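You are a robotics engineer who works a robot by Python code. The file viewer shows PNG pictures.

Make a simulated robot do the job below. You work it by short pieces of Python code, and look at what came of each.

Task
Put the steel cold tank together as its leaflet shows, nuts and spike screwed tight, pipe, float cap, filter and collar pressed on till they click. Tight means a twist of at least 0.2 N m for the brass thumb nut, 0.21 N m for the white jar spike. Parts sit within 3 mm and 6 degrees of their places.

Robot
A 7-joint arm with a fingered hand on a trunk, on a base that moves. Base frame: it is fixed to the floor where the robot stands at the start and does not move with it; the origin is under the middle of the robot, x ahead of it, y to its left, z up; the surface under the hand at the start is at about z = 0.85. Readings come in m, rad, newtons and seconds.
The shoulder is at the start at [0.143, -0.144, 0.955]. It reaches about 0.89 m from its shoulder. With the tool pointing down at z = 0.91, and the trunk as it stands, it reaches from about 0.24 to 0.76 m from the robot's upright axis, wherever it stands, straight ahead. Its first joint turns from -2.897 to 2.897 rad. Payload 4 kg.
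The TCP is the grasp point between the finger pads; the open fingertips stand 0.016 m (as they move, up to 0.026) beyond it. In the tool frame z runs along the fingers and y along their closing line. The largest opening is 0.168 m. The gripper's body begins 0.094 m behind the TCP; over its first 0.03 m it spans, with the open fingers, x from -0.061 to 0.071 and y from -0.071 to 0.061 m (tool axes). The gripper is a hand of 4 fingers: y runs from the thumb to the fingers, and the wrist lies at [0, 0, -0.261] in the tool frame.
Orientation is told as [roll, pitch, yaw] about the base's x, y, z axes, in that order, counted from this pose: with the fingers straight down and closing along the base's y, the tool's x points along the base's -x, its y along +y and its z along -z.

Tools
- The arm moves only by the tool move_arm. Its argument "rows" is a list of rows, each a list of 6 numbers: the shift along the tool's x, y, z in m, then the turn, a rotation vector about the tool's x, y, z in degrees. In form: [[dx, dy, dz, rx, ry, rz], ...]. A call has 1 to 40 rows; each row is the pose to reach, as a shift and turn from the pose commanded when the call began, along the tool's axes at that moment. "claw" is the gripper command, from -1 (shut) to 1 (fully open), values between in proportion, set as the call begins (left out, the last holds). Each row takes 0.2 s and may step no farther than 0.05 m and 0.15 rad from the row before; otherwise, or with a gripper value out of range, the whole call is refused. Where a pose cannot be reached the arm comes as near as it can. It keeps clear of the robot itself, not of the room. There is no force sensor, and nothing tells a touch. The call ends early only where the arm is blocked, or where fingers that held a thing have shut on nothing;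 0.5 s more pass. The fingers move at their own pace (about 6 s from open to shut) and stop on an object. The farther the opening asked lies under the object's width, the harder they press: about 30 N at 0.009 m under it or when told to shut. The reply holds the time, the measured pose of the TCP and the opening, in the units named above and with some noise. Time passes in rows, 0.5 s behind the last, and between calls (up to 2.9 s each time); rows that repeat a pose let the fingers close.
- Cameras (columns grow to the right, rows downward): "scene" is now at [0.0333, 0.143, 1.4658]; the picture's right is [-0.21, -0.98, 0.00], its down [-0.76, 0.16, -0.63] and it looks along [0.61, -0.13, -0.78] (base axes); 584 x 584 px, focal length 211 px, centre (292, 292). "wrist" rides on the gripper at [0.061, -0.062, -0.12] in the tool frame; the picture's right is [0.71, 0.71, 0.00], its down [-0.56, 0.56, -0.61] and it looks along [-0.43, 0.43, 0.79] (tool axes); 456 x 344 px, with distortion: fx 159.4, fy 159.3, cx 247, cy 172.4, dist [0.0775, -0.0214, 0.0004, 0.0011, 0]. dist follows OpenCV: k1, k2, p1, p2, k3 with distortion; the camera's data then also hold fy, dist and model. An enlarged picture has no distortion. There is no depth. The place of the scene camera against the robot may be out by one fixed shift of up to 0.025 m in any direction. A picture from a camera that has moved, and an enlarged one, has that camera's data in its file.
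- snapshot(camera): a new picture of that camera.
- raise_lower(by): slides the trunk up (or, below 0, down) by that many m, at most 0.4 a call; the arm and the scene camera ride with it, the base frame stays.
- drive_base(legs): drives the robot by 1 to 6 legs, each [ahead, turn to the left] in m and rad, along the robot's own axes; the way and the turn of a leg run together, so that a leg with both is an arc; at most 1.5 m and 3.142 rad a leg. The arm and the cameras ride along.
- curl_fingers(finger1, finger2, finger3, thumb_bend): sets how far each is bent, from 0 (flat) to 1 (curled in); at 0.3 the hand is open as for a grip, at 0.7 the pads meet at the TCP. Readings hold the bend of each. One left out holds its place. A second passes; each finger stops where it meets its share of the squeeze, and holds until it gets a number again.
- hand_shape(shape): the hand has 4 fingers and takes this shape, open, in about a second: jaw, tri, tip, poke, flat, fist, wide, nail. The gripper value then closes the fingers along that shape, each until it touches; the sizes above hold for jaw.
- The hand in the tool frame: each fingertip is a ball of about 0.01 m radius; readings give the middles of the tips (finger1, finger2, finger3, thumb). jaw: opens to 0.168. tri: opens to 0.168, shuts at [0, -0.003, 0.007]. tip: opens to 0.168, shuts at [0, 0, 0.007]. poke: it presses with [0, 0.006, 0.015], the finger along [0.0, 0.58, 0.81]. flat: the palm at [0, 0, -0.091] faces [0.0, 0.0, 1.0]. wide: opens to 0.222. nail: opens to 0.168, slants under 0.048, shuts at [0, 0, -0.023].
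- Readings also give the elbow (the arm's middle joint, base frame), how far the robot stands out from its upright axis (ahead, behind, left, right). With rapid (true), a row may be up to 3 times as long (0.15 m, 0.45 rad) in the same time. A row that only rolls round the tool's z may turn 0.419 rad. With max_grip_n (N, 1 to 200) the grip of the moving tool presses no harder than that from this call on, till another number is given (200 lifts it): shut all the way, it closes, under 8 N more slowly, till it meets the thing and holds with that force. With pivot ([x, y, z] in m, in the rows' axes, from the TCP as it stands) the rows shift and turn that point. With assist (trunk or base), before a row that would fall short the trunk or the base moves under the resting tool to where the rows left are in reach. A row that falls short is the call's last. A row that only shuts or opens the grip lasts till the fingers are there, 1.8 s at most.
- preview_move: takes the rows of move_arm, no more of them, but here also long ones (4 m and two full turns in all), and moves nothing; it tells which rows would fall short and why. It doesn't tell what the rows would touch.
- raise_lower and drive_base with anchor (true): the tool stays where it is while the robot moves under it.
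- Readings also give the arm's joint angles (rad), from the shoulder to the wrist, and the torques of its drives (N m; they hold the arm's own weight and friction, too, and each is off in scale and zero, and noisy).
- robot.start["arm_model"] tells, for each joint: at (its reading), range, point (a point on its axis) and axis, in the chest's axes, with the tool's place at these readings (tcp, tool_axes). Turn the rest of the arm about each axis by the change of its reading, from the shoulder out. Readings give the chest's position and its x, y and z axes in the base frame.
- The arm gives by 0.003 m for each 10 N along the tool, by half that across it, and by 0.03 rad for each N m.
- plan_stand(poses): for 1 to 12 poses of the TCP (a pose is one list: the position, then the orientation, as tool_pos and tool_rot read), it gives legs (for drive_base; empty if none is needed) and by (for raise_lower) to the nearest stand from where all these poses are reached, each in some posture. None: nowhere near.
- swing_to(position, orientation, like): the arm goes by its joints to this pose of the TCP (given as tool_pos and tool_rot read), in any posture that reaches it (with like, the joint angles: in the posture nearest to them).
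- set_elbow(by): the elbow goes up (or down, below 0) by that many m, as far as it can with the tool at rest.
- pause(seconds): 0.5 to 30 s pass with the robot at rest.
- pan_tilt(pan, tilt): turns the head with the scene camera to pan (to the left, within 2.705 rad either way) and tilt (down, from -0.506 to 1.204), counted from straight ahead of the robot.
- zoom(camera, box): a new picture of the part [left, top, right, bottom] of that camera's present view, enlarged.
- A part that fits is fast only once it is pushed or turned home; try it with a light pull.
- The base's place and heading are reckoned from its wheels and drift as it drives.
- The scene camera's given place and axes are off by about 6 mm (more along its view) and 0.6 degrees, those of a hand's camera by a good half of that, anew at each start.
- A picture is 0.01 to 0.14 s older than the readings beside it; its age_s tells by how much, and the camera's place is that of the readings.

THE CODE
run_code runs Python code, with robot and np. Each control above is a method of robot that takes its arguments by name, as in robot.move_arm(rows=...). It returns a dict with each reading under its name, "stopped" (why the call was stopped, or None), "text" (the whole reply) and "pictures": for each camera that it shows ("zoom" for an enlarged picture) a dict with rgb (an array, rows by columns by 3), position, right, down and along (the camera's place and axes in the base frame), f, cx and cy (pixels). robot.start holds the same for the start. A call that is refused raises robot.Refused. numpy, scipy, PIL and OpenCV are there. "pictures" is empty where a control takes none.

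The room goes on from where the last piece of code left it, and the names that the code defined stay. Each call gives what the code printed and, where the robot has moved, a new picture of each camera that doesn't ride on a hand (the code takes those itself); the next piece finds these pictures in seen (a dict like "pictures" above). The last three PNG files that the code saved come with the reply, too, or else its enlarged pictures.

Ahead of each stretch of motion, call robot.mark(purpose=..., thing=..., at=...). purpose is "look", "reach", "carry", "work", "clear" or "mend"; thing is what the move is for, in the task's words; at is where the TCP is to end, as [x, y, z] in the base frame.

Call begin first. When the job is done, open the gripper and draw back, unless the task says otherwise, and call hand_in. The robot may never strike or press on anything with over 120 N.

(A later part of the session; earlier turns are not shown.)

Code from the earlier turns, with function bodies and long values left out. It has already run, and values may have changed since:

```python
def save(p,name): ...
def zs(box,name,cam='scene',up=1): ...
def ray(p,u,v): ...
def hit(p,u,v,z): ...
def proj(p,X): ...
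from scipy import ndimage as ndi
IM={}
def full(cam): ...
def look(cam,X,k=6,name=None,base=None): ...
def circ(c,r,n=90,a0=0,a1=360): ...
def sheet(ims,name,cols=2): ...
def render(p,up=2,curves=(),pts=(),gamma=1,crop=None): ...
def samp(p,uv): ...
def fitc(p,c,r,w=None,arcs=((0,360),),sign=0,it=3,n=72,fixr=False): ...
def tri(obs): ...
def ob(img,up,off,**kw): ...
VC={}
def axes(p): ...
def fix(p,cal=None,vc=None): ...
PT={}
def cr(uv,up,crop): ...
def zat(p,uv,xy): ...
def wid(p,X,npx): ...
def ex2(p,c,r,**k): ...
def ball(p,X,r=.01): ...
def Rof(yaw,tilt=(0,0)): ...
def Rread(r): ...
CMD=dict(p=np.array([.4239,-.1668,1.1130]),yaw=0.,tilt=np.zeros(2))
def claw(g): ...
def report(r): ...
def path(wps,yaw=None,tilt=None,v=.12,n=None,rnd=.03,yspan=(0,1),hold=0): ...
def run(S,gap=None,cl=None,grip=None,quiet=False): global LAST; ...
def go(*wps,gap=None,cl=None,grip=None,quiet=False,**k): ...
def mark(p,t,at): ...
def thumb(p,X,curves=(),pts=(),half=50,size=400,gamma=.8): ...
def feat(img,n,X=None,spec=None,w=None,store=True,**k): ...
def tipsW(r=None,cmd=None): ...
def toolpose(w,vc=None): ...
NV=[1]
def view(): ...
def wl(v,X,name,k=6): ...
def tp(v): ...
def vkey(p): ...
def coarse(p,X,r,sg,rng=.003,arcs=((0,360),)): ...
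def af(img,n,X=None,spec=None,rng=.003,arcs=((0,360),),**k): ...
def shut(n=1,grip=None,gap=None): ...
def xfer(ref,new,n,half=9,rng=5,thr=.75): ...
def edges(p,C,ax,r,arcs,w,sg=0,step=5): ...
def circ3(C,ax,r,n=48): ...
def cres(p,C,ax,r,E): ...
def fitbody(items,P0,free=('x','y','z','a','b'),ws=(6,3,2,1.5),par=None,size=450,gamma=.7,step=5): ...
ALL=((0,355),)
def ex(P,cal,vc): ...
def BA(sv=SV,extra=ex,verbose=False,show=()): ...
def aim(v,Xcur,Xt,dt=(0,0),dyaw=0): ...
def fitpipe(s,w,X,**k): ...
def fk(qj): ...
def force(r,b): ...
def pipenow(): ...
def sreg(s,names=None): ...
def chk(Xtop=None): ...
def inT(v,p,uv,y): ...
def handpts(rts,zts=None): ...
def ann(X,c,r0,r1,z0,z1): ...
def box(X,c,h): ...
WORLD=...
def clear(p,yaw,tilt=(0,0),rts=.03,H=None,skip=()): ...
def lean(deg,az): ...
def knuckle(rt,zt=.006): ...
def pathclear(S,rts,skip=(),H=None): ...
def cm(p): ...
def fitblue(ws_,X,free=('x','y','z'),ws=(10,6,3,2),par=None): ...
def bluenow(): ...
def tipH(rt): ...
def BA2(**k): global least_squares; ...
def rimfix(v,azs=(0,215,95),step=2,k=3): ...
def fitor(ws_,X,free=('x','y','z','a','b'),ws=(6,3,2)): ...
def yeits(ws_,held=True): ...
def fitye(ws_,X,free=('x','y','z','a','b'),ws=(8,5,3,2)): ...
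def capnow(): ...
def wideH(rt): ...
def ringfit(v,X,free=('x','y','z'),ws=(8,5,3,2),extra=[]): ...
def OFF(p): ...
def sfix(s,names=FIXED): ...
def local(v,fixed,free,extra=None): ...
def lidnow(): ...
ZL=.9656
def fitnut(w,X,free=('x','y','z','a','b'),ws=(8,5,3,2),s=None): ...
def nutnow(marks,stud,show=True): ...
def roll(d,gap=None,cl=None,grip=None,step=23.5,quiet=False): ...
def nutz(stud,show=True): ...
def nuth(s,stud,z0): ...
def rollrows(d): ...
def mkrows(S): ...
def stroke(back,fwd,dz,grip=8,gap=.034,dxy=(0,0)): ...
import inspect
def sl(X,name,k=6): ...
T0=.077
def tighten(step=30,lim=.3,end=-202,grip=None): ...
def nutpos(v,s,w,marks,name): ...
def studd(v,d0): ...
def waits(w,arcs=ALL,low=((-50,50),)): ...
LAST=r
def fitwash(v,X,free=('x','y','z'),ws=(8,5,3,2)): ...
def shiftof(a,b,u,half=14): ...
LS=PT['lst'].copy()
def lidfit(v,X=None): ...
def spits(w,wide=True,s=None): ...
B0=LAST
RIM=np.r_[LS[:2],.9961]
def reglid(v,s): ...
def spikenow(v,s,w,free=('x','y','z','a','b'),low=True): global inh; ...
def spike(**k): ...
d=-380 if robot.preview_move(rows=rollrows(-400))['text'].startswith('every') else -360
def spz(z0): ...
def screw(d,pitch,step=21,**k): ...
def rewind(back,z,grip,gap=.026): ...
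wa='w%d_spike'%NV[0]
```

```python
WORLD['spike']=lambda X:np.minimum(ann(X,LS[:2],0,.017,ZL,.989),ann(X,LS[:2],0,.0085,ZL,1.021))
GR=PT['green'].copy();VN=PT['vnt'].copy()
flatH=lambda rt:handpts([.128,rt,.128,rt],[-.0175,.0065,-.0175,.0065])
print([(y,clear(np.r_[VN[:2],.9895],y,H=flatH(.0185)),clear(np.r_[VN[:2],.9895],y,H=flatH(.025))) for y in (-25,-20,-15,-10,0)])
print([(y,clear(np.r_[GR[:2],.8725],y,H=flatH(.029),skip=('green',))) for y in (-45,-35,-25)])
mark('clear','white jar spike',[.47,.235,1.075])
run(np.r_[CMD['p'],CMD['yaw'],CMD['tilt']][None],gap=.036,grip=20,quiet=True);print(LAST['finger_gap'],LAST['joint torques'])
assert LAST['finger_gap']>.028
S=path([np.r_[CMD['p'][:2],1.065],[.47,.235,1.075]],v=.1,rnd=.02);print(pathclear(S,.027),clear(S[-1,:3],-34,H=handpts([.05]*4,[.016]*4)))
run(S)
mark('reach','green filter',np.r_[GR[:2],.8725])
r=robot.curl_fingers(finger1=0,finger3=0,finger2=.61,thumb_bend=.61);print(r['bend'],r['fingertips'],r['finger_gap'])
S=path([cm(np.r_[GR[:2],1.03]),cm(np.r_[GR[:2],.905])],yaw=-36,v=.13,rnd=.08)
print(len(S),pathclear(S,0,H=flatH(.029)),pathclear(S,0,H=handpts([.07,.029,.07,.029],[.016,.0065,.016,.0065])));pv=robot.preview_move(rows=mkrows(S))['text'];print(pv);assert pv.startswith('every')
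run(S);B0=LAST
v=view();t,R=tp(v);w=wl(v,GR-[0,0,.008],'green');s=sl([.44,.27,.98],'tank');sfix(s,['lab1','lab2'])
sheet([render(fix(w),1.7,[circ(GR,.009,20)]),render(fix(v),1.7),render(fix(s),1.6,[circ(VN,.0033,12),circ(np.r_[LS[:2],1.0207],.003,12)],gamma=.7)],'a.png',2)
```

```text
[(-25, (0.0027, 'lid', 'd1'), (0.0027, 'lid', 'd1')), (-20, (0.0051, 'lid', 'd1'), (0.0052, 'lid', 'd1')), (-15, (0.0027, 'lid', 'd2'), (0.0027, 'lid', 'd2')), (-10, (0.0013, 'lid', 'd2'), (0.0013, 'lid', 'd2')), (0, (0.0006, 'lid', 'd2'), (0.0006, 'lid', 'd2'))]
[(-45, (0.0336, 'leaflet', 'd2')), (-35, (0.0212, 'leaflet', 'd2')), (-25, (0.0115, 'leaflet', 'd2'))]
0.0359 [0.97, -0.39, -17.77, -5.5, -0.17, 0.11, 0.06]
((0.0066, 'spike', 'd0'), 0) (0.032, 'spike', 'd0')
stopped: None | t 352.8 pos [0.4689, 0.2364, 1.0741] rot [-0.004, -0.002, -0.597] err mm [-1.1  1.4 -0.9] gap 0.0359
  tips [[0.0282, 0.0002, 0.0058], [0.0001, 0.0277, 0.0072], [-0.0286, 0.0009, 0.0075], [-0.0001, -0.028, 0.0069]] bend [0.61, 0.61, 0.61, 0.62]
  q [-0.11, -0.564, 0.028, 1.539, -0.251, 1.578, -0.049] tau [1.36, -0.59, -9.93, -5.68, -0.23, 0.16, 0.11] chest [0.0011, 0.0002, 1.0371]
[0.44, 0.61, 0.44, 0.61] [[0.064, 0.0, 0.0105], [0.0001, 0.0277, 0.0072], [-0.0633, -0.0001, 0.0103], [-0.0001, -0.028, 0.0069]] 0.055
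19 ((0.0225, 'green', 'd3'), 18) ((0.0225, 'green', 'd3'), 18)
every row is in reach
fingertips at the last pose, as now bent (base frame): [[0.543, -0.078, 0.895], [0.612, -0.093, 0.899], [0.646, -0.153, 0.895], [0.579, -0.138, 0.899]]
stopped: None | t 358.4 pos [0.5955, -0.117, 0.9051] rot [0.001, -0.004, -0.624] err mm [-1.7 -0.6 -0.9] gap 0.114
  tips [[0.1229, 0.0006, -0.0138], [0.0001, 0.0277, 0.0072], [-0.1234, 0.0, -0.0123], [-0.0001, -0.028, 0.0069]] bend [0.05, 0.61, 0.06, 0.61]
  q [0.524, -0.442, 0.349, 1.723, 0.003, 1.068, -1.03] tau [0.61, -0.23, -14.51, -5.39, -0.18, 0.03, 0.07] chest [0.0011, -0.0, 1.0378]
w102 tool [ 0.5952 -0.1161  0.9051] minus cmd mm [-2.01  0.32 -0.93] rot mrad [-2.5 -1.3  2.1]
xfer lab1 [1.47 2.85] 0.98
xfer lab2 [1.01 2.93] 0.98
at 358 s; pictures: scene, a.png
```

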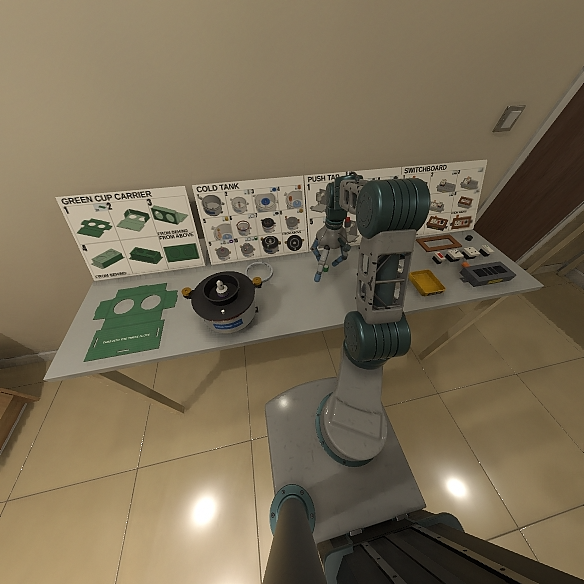

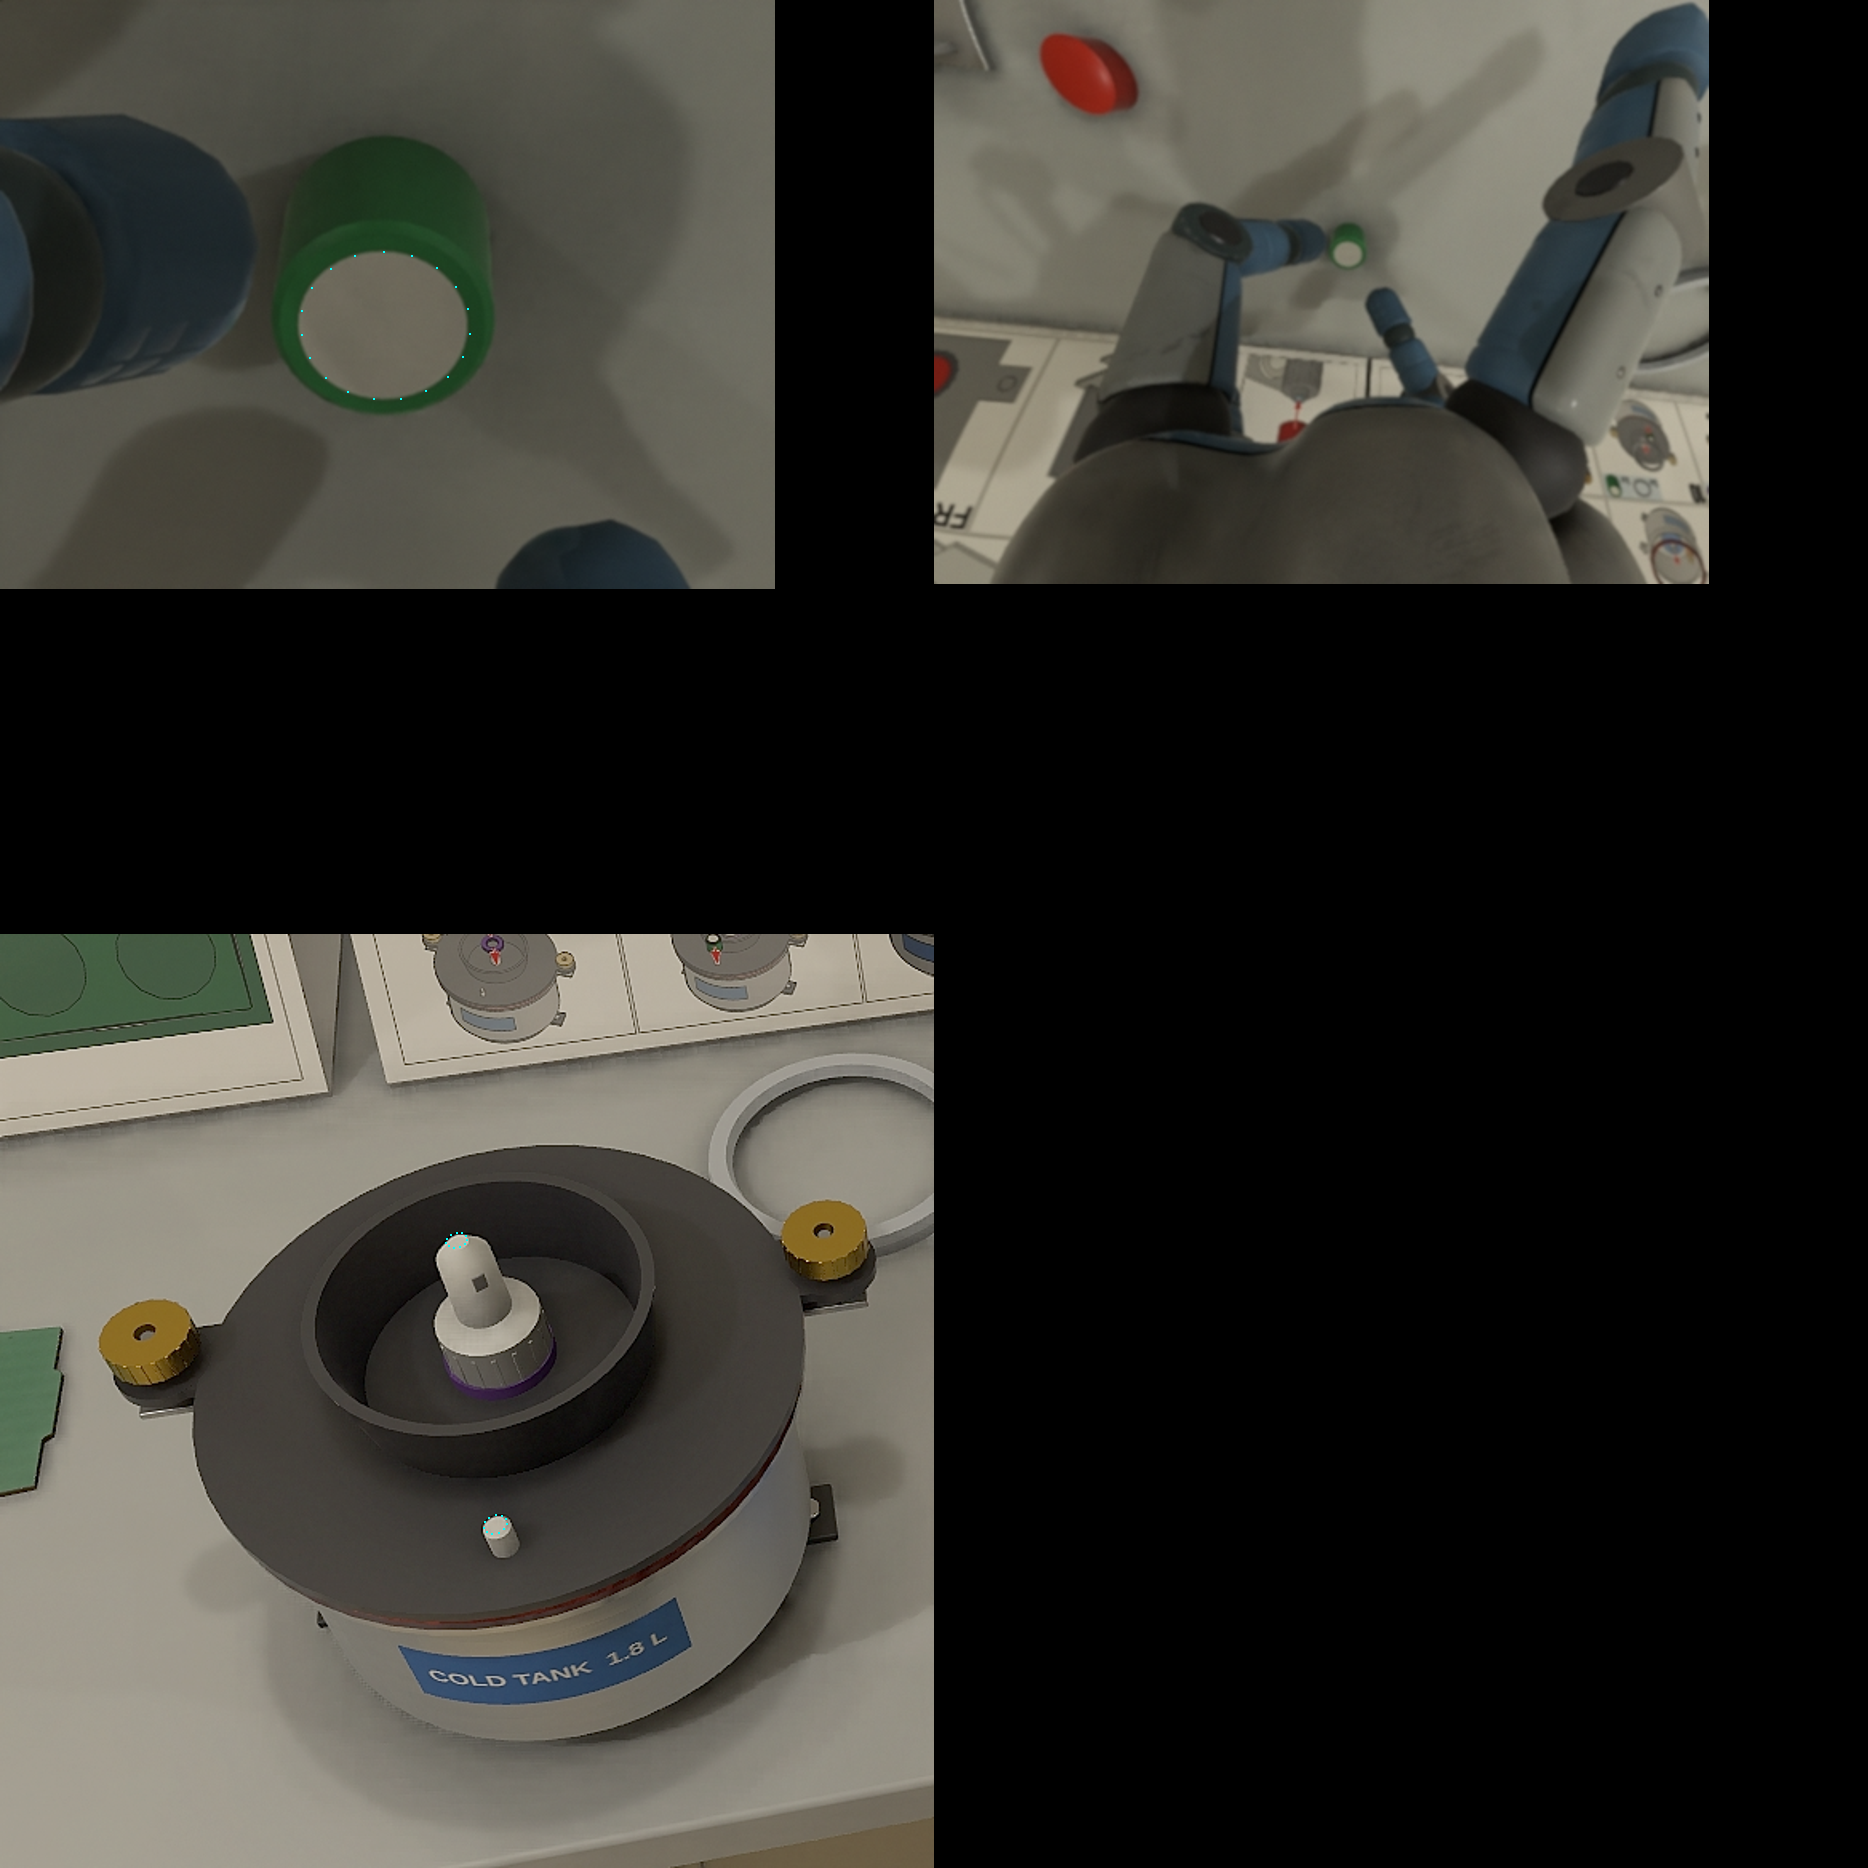

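```python
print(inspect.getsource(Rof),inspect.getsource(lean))
GP=dict(rw=.009,r=.0116,c=-.0013,h=-.0226)
def grits(w,low=((-70,70),),top=((100,260),)): return [(w,0,'rw',ALL,-1),(w,'c','r',top,0),(w,'h','r',low,0)]
qg,im=fitbody(grits(w)+grits('s0_small')+grits('w65_green')[:2],GR,free=('x','y','z','rw','r','c','h'),par=GP,ws=(4,3,2),step=4)
GP={k:qg[k] for k in GP}
q,_=fitbody(grits(w),GR,free=('x','y','z'),par=GP,ws=(4,3,2),step=4);print('filter - tcp',q['P']-t)
def regs(s):
    qs,im2=fitbody([(s,0,'r',((-75,75),),0),(s,0,'ri',((-75,75),),0)],RIM,free=('x','y'),par=dict(r=.053,ri=.0488),ws=(3,2,1.5),step=2,size=500);k=vkey(IM[s]);VC[k]=VC.get(k,np.zeros(6))+np.r_[RIM-qs['P'],0,0,0]
regs(s)
qv,im2=fitbody([(s,0,'r',ALL,0),(s,'h','rb',((-70,70),),0)],VN,free=('x','y','r','h'),par=dict(r=.0034,h=-.01,rb=.004),ws=(3,2,1.5))
print(qv['P']-RIM,PT['vent']-PT['lstub'])
flatH=lambda rt:handpts([.123,rt,.123,rt],[-.013,.0065,-.013,.0065])
tl=lambda y,a=.09:-a*np.array([-np.sin(np.radians(y)),np.cos(np.radians(y))])
print(Rof(0,tl(0))@[-.123,0,-.013])
print([(y,clear(np.r_[qv['P'][:2],.9895],y,tl(y),H=flatH(.0185)),clear(np.r_[qv['P'][:2],.9895],y,tl(y),H=flatH(.028))) for y in (-25,-20,-15,-10,0)])
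sheet(im+im2,'a.png',4)
```

```text
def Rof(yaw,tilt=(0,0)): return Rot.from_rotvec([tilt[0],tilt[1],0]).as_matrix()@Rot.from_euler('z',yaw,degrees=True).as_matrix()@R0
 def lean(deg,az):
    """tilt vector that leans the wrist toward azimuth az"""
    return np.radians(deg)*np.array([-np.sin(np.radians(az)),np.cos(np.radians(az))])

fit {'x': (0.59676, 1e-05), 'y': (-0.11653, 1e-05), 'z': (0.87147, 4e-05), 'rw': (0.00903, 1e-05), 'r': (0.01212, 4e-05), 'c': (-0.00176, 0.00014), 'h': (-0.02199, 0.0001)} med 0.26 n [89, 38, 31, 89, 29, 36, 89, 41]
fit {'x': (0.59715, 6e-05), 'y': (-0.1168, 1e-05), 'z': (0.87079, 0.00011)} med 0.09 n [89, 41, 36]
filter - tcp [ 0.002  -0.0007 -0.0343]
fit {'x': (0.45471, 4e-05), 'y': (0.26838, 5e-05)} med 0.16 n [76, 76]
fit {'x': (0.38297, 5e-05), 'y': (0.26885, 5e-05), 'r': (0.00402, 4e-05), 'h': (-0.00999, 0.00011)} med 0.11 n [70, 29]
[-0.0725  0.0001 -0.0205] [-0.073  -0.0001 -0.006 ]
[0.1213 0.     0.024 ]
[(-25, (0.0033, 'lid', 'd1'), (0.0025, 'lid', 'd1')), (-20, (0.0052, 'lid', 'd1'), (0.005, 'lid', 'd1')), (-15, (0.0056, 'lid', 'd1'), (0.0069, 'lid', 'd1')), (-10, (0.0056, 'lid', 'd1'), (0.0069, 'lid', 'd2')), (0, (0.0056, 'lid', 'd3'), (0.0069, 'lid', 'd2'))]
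at 358 s; pictures: a.png
```

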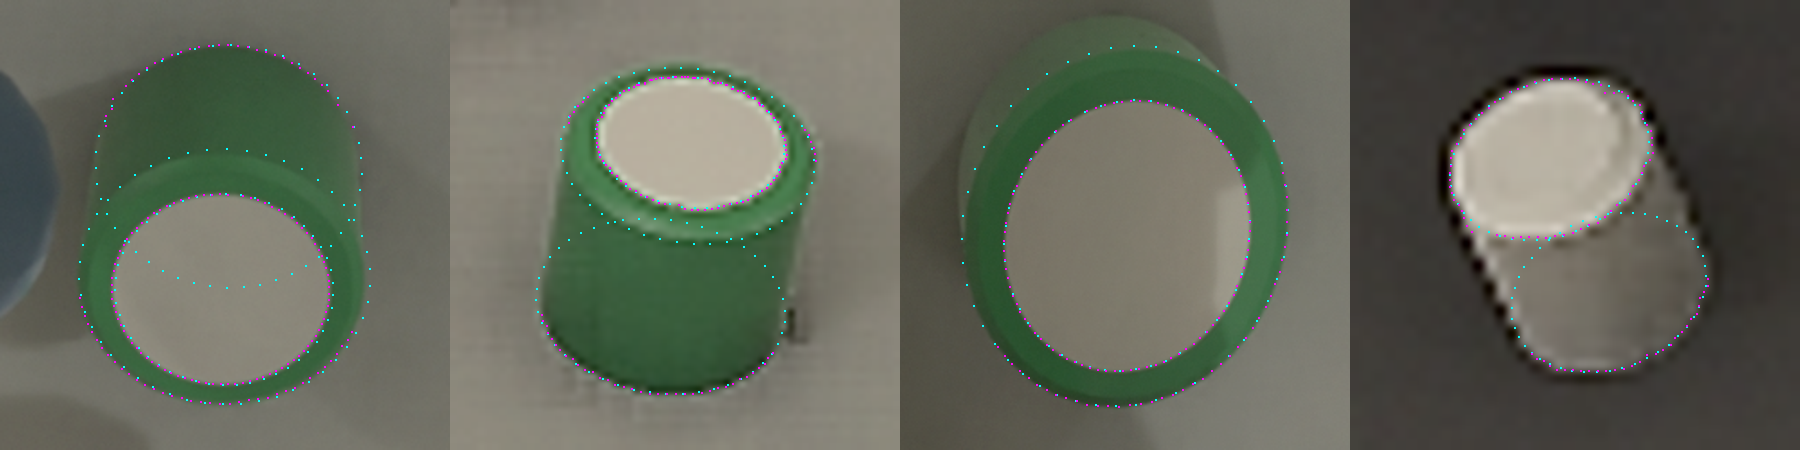

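```python
VN=qv['P'].copy();GP['r']=.012
c=aim(v,t,np.r_[(q['P'][:2]+GR[:2])/2,0]);c[:2]=(2*c[:2]+cm(GR)[:2]+[.0005,0])/3-.0006*np.array([.81,-.59]);c[2]=.873;print(c)
S=path([c],tilt=tl(-36),v=.04,yspan=(0,.7));print(pathclear(S,0,H=flatH(.028)))
mark('reach','green filter',np.r_[GR[:2],.8722])
run(S)
v=view();t,R=tp(v);w=wl(v,GR-[0,0,.008],'green')
def grits(w): return [(w,0,'rw',((0,360),),-1),(w,'c','r',((60,115),(165,255)),0),(w,'h','r',((0,70),),0)]
q,im=fitbody(grits(w),GR,free=('x','y','z'),par=GP,ws=(10,6,4,3,2),step=3);e=R.T@(q['P']-[0,0,.0055]-t);print('in hand',e)
sheet(im+[render(IM[w],1.7)],'a.png')
if abs(e[0])<.001 and abs(e[1])<.0015:
    r=robot.curl_fingers(finger2=.7,thumb_bend=.7);print(r['text']);LAST=r
    v=view();t,R=tp(v);w=wl(v,GR-[0,0,.008],'green');q,im2=fitbody(grits(w),GR,free=('x','y','z'),par=GP,ws=(10,6,4,3,2),step=3);inh=R.T@(q['P']-t);print(inh)
    sheet(im+im2+[render(IM[w],1.7)],'a.png',3)
```

```text
[ 0.598  -0.1164  0.873 ]
((0.0047, 'green', 'd3'), 4)
stopped: None | t 359.8 pos [0.597, -0.1167, 0.8732] rot [-0.002, -0.091, -0.63] err mm [-1.  -0.3  0.2] gap 0.114
  tips [[0.1229, 0.0006, -0.0138], [0.0001, 0.0277, 0.0072], [-0.1234, 0.0, -0.0123], [-0.0001, -0.028, 0.0069]] bend [0.05, 0.61, 0.06, 0.61]
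  q [0.569, -0.555, 0.353, 1.847, 0.084, 0.866, -1.021] tau [0.86, -0.23, -13.93, -5.31, -0.11, -0.04, 0.06] chest [0.0011, -0.0, 1.0378]
w103 tool [ 0.5975 -0.1152  0.8731] minus cmd mm [-0.59  1.24  0.09] rot mrad [-3.5 -2.4 -1.3]
fit {'x': (0.59825, 8e-05), 'y': (-0.11619, 1e-05), 'z': (0.87175, 0.0001)} med 0.16 n [121, 48, 22]
in hand [-0.0006 -0.0003  0.0069]
time: 361.1
tool_pos: [0.5944, -0.1178, 0.8748]
tool_rot: [-0.001, -0.094, -0.634]
finger_gap: 0.111
shape: fingers
bend: [0.05, 0.59, 0.06, 0.7]
fingertips: [[0.1236, -0.0001, -0.0132], [0.0001, 0.0296, 0.0118], [-0.1234, 0.0, -0.0123], [0.0001, -0.0084, 0.0074]]
joint angles: [0.571, -0.553, 0.347, 1.847, 0.086, 0.869, -1.023]
joint torques: [-1.3, -1.14, -11.67, -4.67, -0.77, -0.37, 0.05]
elbow: [0.323, -0.0909, 1.2736]
trunk travel left (down, up): [-0.521, 0.069]
robot x, y, heading: [-0.0003, 0.0027, 0.001]
stands out: [0.709, 0.255, 0.267, 0.267]
chest position: [-0.0011, -0.0001, 1.0377]
chest axes: [[1.0, -0.0004, 0.0007], [0.0004, 1.0, 0.0002], [-0.0007, -0.0002, 1.0]]
head pan, tilt: [-0.211, 0.89]
w104 tool [ 0.5961 -0.1173  0.8755] minus cmd mm [-1.96 -0.86  2.46] rot mrad [-2.9 -4.  -6.2]
fit {'x': (0.59905, 0.00032), 'y': (-0.11628, 4e-05), 'z': (0.86885, 0.00036)} med 0.93 n [25, 12, 7]
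[-0.0012  0.0026  0.0067]
at 361 s; pictures: scene
```

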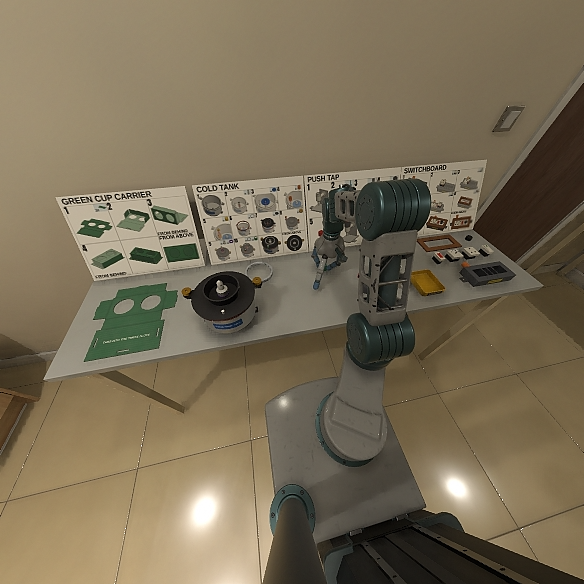

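```python
force(LAST,B0);s=sl(GR,'green')
sheet([render(IM[w],1.9),render(fix(v),1.9),thumb(fix(s),GR,[circ(GR,.009,20),circ(GR-[0,0,.022],.012,20)],half=110,size=860,gamma=.7)],'a.png',2)
```

```text
force by the hand N [ 2.4  2.  -7. ] twist -0.02
at 361 s; pictures: a.png
```

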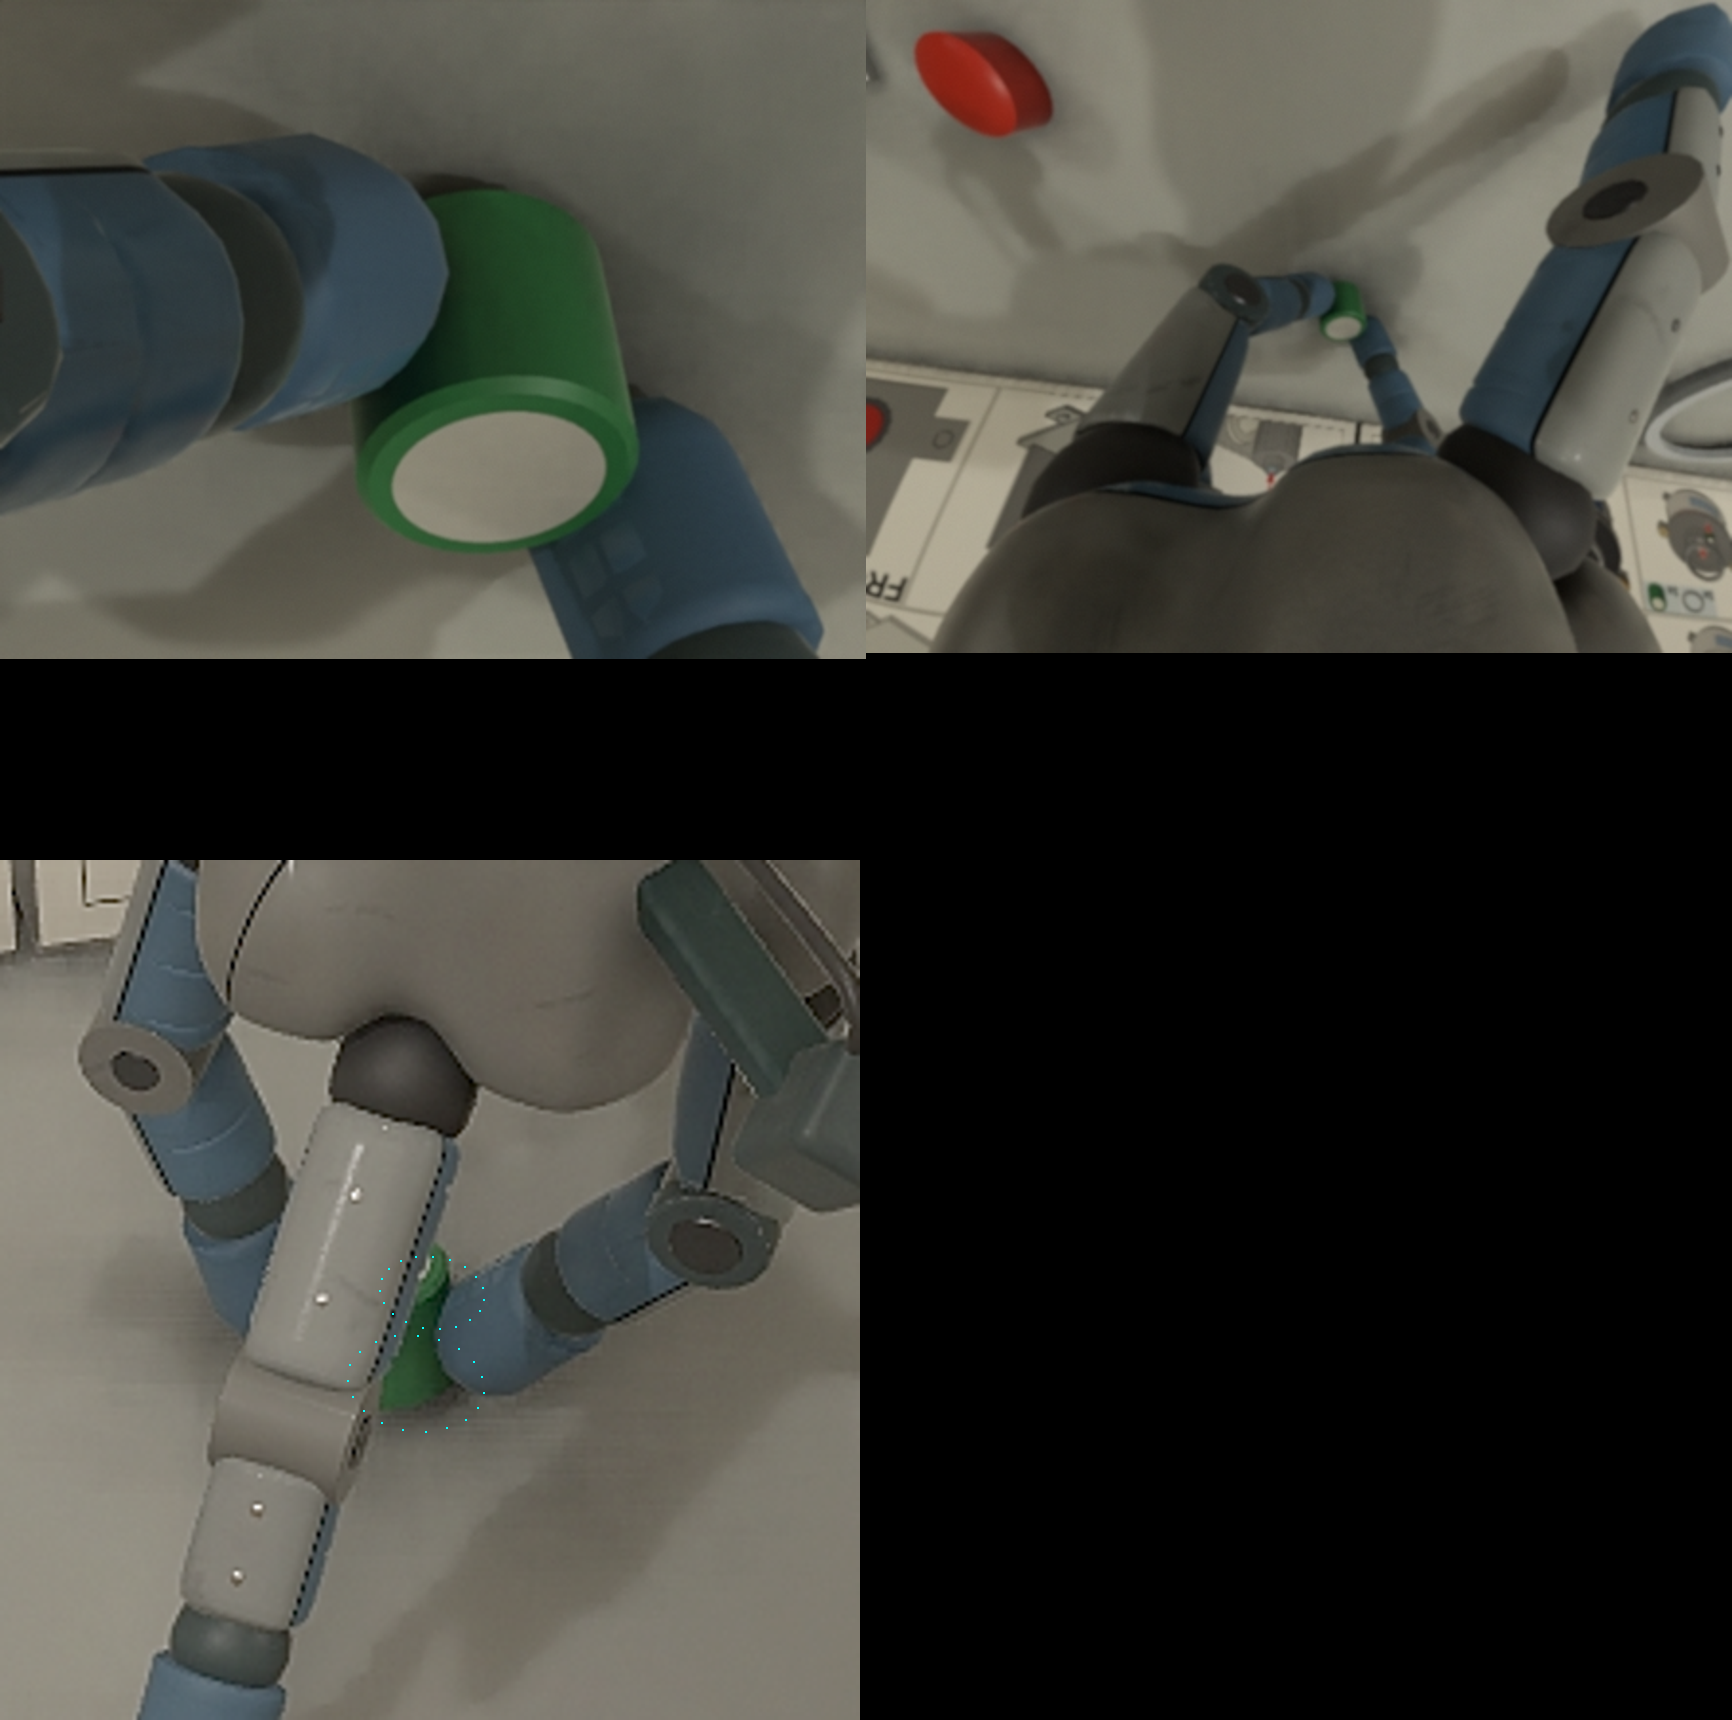

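```python
mark('mend','green filter',CMD['p'])
r=robot.curl_fingers(finger2=.6,thumb_bend=.62);print(r['text']);LAST=r
v=view();t,R=tp(v);w=wl(v,GR-[0,0,.008],'green');q,im2=fitbody(grits(w),GR,free=('x','y','z'),par=GP,ws=(20,10,6,4,3,2),step=3);print(R.T@(q['P']-[0,0,.0055]-t))
sheet(im2+[render(IM[w],1.7)],'a.png',3)
```

```text
time: 362.5
tool_pos: [0.5958, -0.116, 0.8727]
tool_rot: [-0.002, -0.091, -0.63]
finger_gap: 0.1135
shape: fingers
bend: [0.05, 0.58, 0.06, 0.63]
fingertips: [[0.1238, 0.0004, -0.0135], [0.0, 0.0351, 0.0082], [-0.1234, 0.0, -0.0123], [-0.0005, -0.0265, 0.0066]]
joint angles: [0.569, -0.555, 0.353, 1.847, 0.084, 0.866, -1.021]
joint torques: [0.74, -0.26, -14.48, -5.1, -0.04, 0.02, 0.06]
elbow: [0.325, -0.09, 1.2702]
trunk travel left (down, up): [-0.521, 0.069]
robot x, y, heading: [-0.0003, 0.0027, 0.001]
stands out: [0.71, 0.255, 0.267, 0.267]
chest position: [-0.0003, -0.0006, 1.038]
chest axes: [[1.0, 0.0002, 0.0], [-0.0002, 1.0, 0.0], [0.0, 0.0, 1.0]]
head pan, tilt: [-0.211, 0.89]
w105 tool [ 0.5972 -0.1161  0.8731] minus cmd mm [-0.8   0.36  0.07] rot mrad [-2.7 -2.1 -3. ]
fit {'x': (0.60238, 0.00022), 'y': (-0.11395, 5e-05), 'z': (0.86791, 0.0003)} med 0.85 n [34, 10, 11]
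[-0.0019  0.0048  0.0109]
at 362 s; pictures: scene, a.png
```

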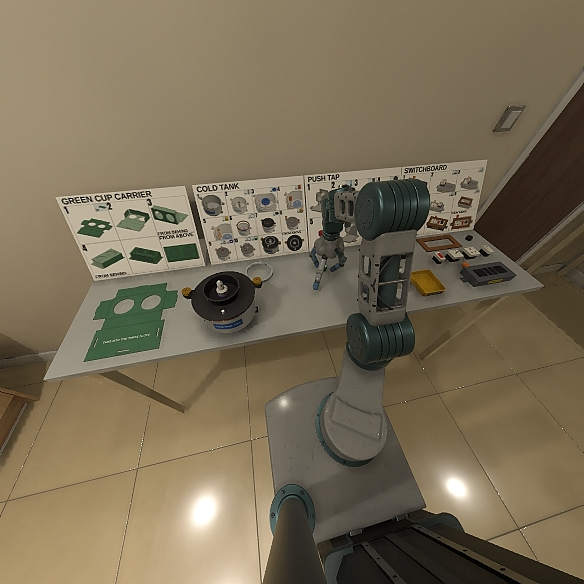

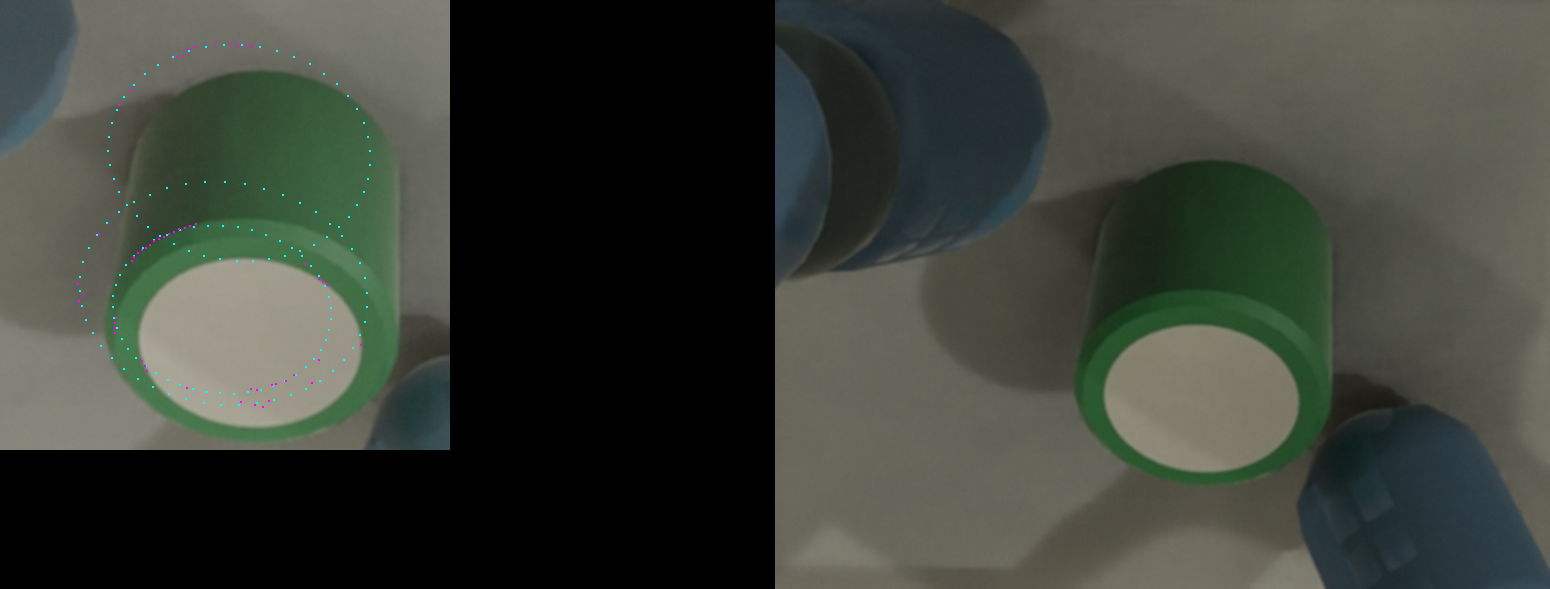

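```python
X=hit(fix(w),(1201-775)/1.7,398/1.7,GR[2]);q,im=fitbody(grits(w),X,free=('x','y','z'),par=GP,ws=(6,4,3,2),step=3);e=R.T@(q['P']-[0,0,.0055]-t);print(e)
d=R@np.array([e[0],e[1]-.0005,0]);d[2]=0;print(d)
mark('mend','green filter',CMD['p']+d)
go(CMD['p']+d,n=2,grip=30)
v=view();t,R=tp(v);w=wl(v,t-[0,0,.009],'green');q,im=fitbody(grits(w),np.r_[t[:2],GR[2]],free=('x','y','z'),par=GP,ws=(12,6,4,3,2),step=3);e=R.T@(q['P']-[0,0,.0055]-t);print('in hand',e)
sheet(im+[render(IM[w],1.7)],'a.png')
if abs(e[0])<.001 and abs(e[1]-.0005)<.0012:
    r=robot.curl_fingers(finger2=.7,thumb_bend=.655);print(r['text']);LAST=r;force(LAST,B0)
    v=view();t,R=tp(v);w=wl(v,t-[0,0,.009],'green');q,im2=fitbody(grits(w),np.r_[t[:2],GR[2]],free=('x','y','z'),par=GP,ws=(12,6,4,3,2),step=3);inh=R.T@(q['P']-t);print(inh)
    sheet(im+im2+[render(IM[w],1.7)],'a.png',2)
```

```text
fit {'x': (0.60208, 9e-05), 'y': (-0.11144, 1e-05), 'z': (0.87181, 0.0001)} med 0.17 n [121, 46, 22]
[-0.0005  0.0066  0.0068]
[0.004  0.0046 0.    ]
stopped: None | t 363.3 pos [0.6, -0.1094, 0.8718] rot [-0.002, -0.091, -0.63] err mm [-2.1  2.4 -1.2] gap 0.1135
  tips [[0.1238, 0.0004, -0.0135], [0.0006, 0.0296, 0.0069], [-0.1234, 0.0, -0.0123], [-0.0005, -0.0265, 0.0066]] bend [0.05, 0.6, 0.06, 0.63]
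  q [0.557, -0.553, 0.363, 1.833, 0.086, 0.871, -1.014] tau [0.92, -0.37, -14.58, -5.03, 0.01, -0.02, 0.08] chest [-0.0003, -0.0004, 1.038]
w106 tool [ 0.6007 -0.1105  0.8718] minus cmd mm [-1.34  1.38 -1.22] rot mrad [-3.4 -2.3 -0.9]
fit {'x': (0.60165, 8e-05), 'y': (-0.11097, 1e-05), 'z': (0.87058, 0.0001)} med 0.16 n [121, 49, 22]
in hand [-0.0004  0.0001  0.0068]
time: 364.5
tool_pos: [0.6004, -0.1108, 0.8734]
tool_rot: [-0.002, -0.094, -0.628]
finger_gap: 0.1129
shape: fingers
bend: [0.05, 0.65, 0.06, 0.64]
fingertips: [[0.1239, -0.0002, -0.0129], [0.0002, 0.0172, 0.0104], [-0.1234, 0.0, -0.0123], [-0.0009, -0.0208, 0.0066]]
joint angles: [0.559, -0.552, 0.361, 1.831, 0.086, 0.871, -1.014]
joint torques: [1.41, -0.09, -13.47, -4.46, 0.0, 0.16, 0.08]
elbow: [0.3295, -0.0916, 1.2726]
trunk travel left (down, up): [-0.521, 0.069]
robot x, y, heading: [-0.0003, 0.0027, 0.001]
stands out: [0.715, 0.255, 0.267, 0.267]
chest position: [-0.0005, -0.0005, 1.0381]
chest axes: [[1.0, 0.0001, 0.0001], [-0.0001, 1.0, -0.0001], [-0.0001, 0.0001, 1.0]]
head pan, tilt: [-0.211, 0.89]
  force by the hand N [-0.4 -0.8 -2.6] twist 0.01
w107 tool [ 0.6021 -0.1117  0.8711] minus cmd mm [ 0.03  0.17 -1.86] rot mrad [-1.6 -3.7 -1.1]
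fit {'x': (0.60611, 0.00019), 'y': (-0.11141, 3e-05), 'z': (0.86471, 0.00022)} med 0.9 n [43, 28, 4]
[-0.0025  0.0025  0.0067]
at 365 s; pictures: scene, a.png
```

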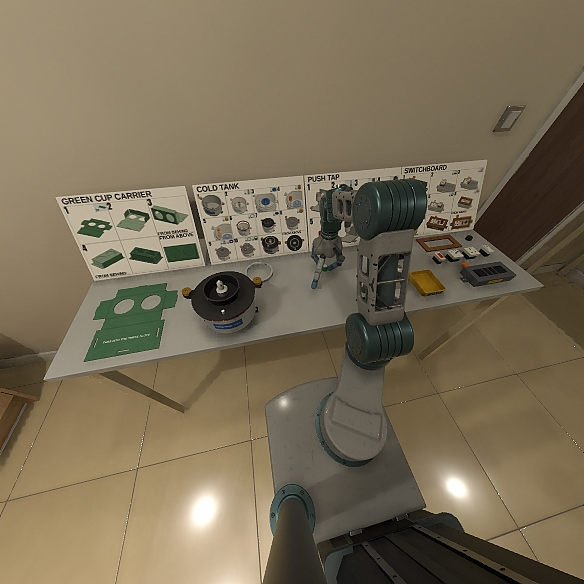

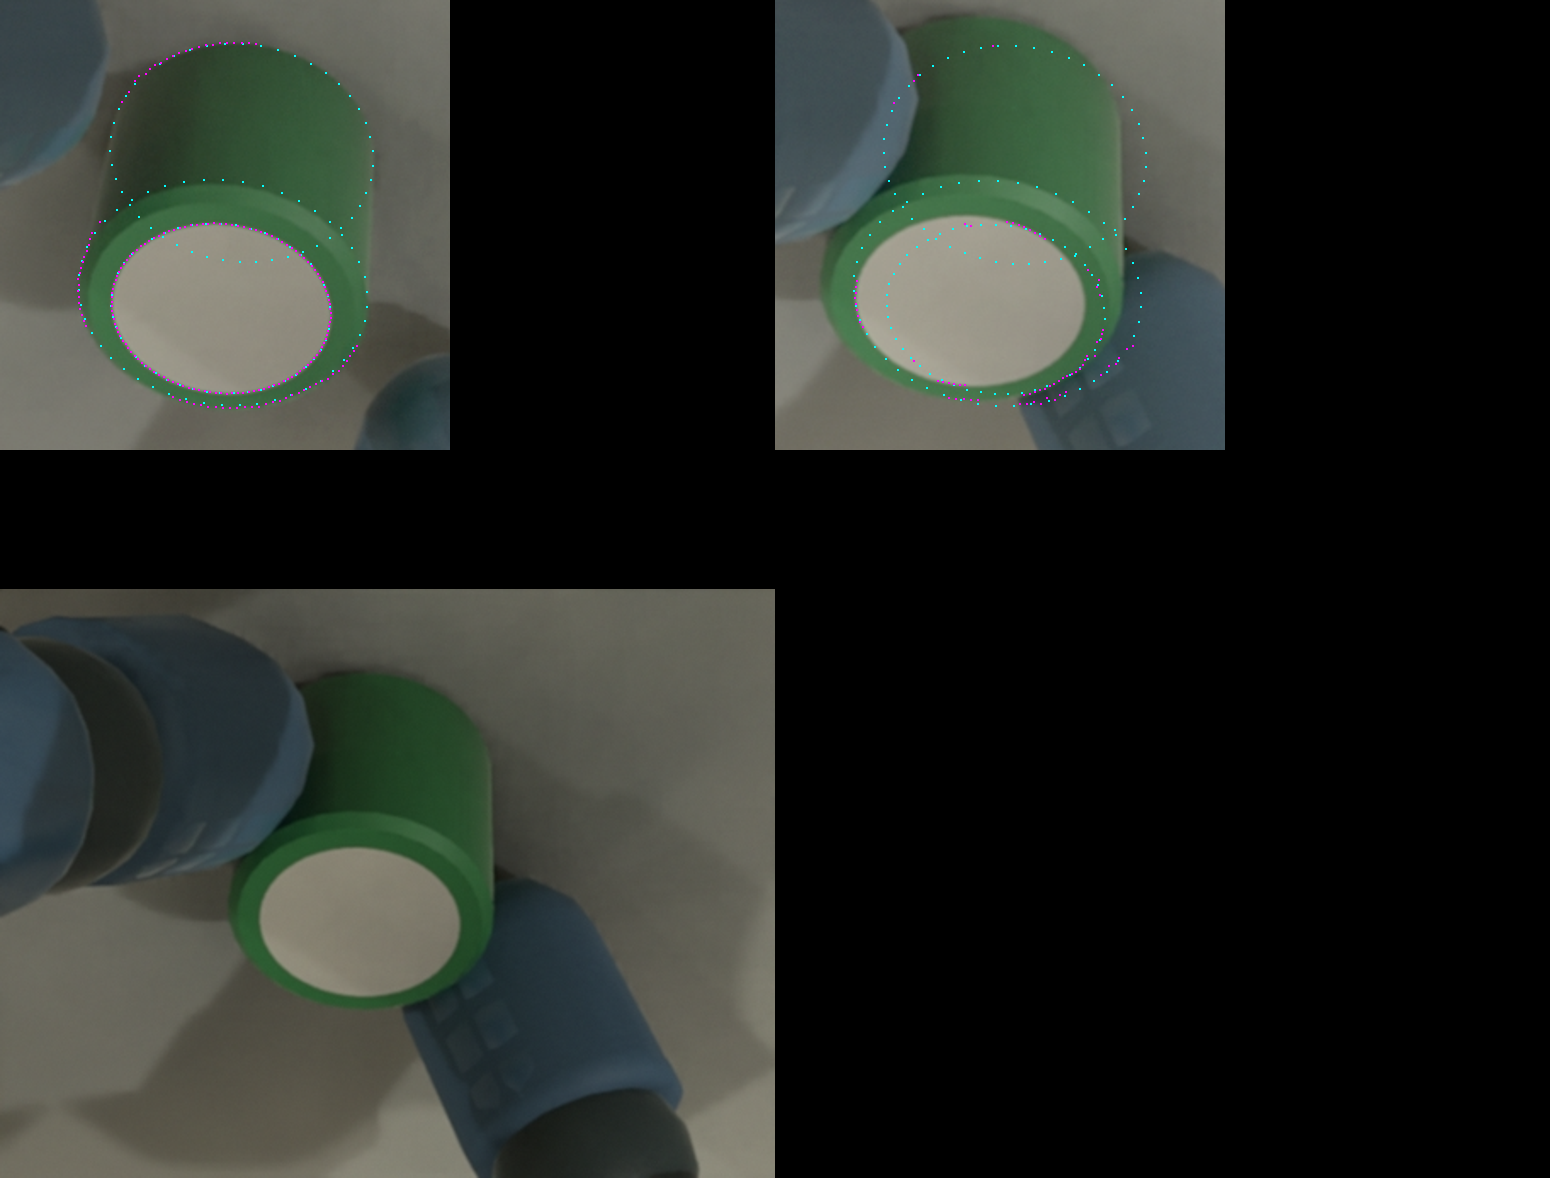

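```python
def whitec(w,X):
    p=fix(w);a=p['rgb'].astype(float);g=(a[...,1]>1.3*a[...,0])&(a[...,1]>1.3*a[...,2]);g=ndi.binary_opening(g);m=ndi.binary_opening(ndi.binary_fill_holes(g)&~g,iterations=3)
    if m.sum()<200:print('no white face found');return X
    L,n=ndi.label(m);k=1+np.argmax(np.bincount(L.ravel())[1:]);y,x=ndi.center_of_mass(L==k);return hit(p,x,y,X[2])
def grits(w): return [(w,0,'rw',((0,360),),-1),(w,'c','r',((75,110),(170,270)),0),(w,'h','r',((-10,70),),0)]
def grfit(v,X,par=None,free=('x','y','z','a','b'),s=None):
    t,R=toolpose(v);w=wl(v,X-[0,0,.01],'green');X=whitec(w,X)
    its=[(w,0,'rw',((0,360),),-1),(w,'c','r',((95,190),(250,285)),0),(w,'h','r',((-70,10),),0)]
    if s:its+=[(s,0,'rw',ALL,-1),(s,'h','r',((-60,60),),0)]
    q,im=fitbody(its,X,free=free,par={**GP,**(par or {})},ws=(10,6,4,3,2),step=3,size=550);print('in hand',R.T@(q['P']-t),'axis',R.T@q['ax']);return q,im
for k in ('w103','w106'):
    t,R=toolpose(k);its=[(k+'_green',0,'rw',((0,360),),-1),(k+'_green','c','r',((95,265),),0),(k+'_green','h','r',((-70,60),),0)]
    qq,_=fitbody(its,whitec(k+'_green',GR),free=('x','y','z','r','c','h'),par=GP,ws=(6,4,3,2),step=3)
GP={k:qq[k] for k in GP}
q,im=grfit(v,np.r_[CMD['p'][:2],GR[2]-.001]);t,R=toolpose(v);inh=R.T@(q['P']-t)
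mark('carry','green filter',np.r_[VN[:2],.989])
go(CMD['p']+[0,0,.04],n=4);force(LAST,B0)
v=view();t,R=tp(v);q,im2=grfit(v,t+R@inh,par=dict(a=q['a'],b=q['b']))
sheet(im+im2,'a.png')
```

```text
fit {'x': (0.59844, 8e-05), 'y': (-0.11619, 1e-05), 'z': (0.87152, 9e-05), 'r': (0.01205, 4e-05), 'c': (-0.00144, 7e-05), 'h': (-0.02216, 8e-05)} med 0.06 n [121, 57, 42]
fit {'x': (0.60184, 8e-05), 'y': (-0.11096, 1e-05), 'z': (0.87036, 9e-05), 'r': (0.01206, 4e-05), 'c': (-0.00146, 6e-05), 'h': (-0.02215, 8e-05)} med 0.07 n [121, 57, 44]
fit {'x': (0.60155, 6e-05), 'y': (-0.11369, 1e-05), 'z': (0.86968, 7e-05), 'a': (0.04589, 0.0012), 'b': (0.04767, 0.00199)} med 0.09 n [121, 44, 26]
in hand [-0.0006 -0.002   0.0015] axis [-0.1028  0.0665 -0.9947]
stopped: None | t 365.7 pos [0.5993, -0.1107, 0.9128] rot [-0.002, -0.094, -0.628] err mm [-2.8  1.1 -0.2] gap 0.1121
  tips [[0.1241, -0.0006, -0.0141], [-0.0004, 0.0178, 0.0105], [-0.1234, 0.0, -0.0123], [-0.0006, -0.0196, 0.0074]] bend [0.05, 0.64, 0.06, 0.65]
  q [0.548, -0.541, 0.293, 1.777, 0.101, 0.993, -1.035] tau [0.18, -0.25, -13.52, -5.58, 0.01, 0.05, 0.03] chest [-0.0004, -0.0005, 1.038]
  force by the hand N [ 0.1 -0.6 -0.8] twist -0.04
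w108 tool [ 0.6008 -0.1123  0.9126] minus cmd mm [-1.29 -0.5  -0.37] rot mrad [-2.8 -2.7 -1.4]
fit {'x': (0.60135, 5e-05), 'y': (-0.11292, 1e-05), 'z': (0.90973, 6e-05), 'a': (0.07852, 0.00105), 'b': (0.10823, 0.00173)} med 0.07 n [121, 44, 27]
in hand [-0.0005 -0.0001  0.003 ] axis [-0.0934  0.133  -0.9957]
at 366 s; pictures: scene, a.png
```

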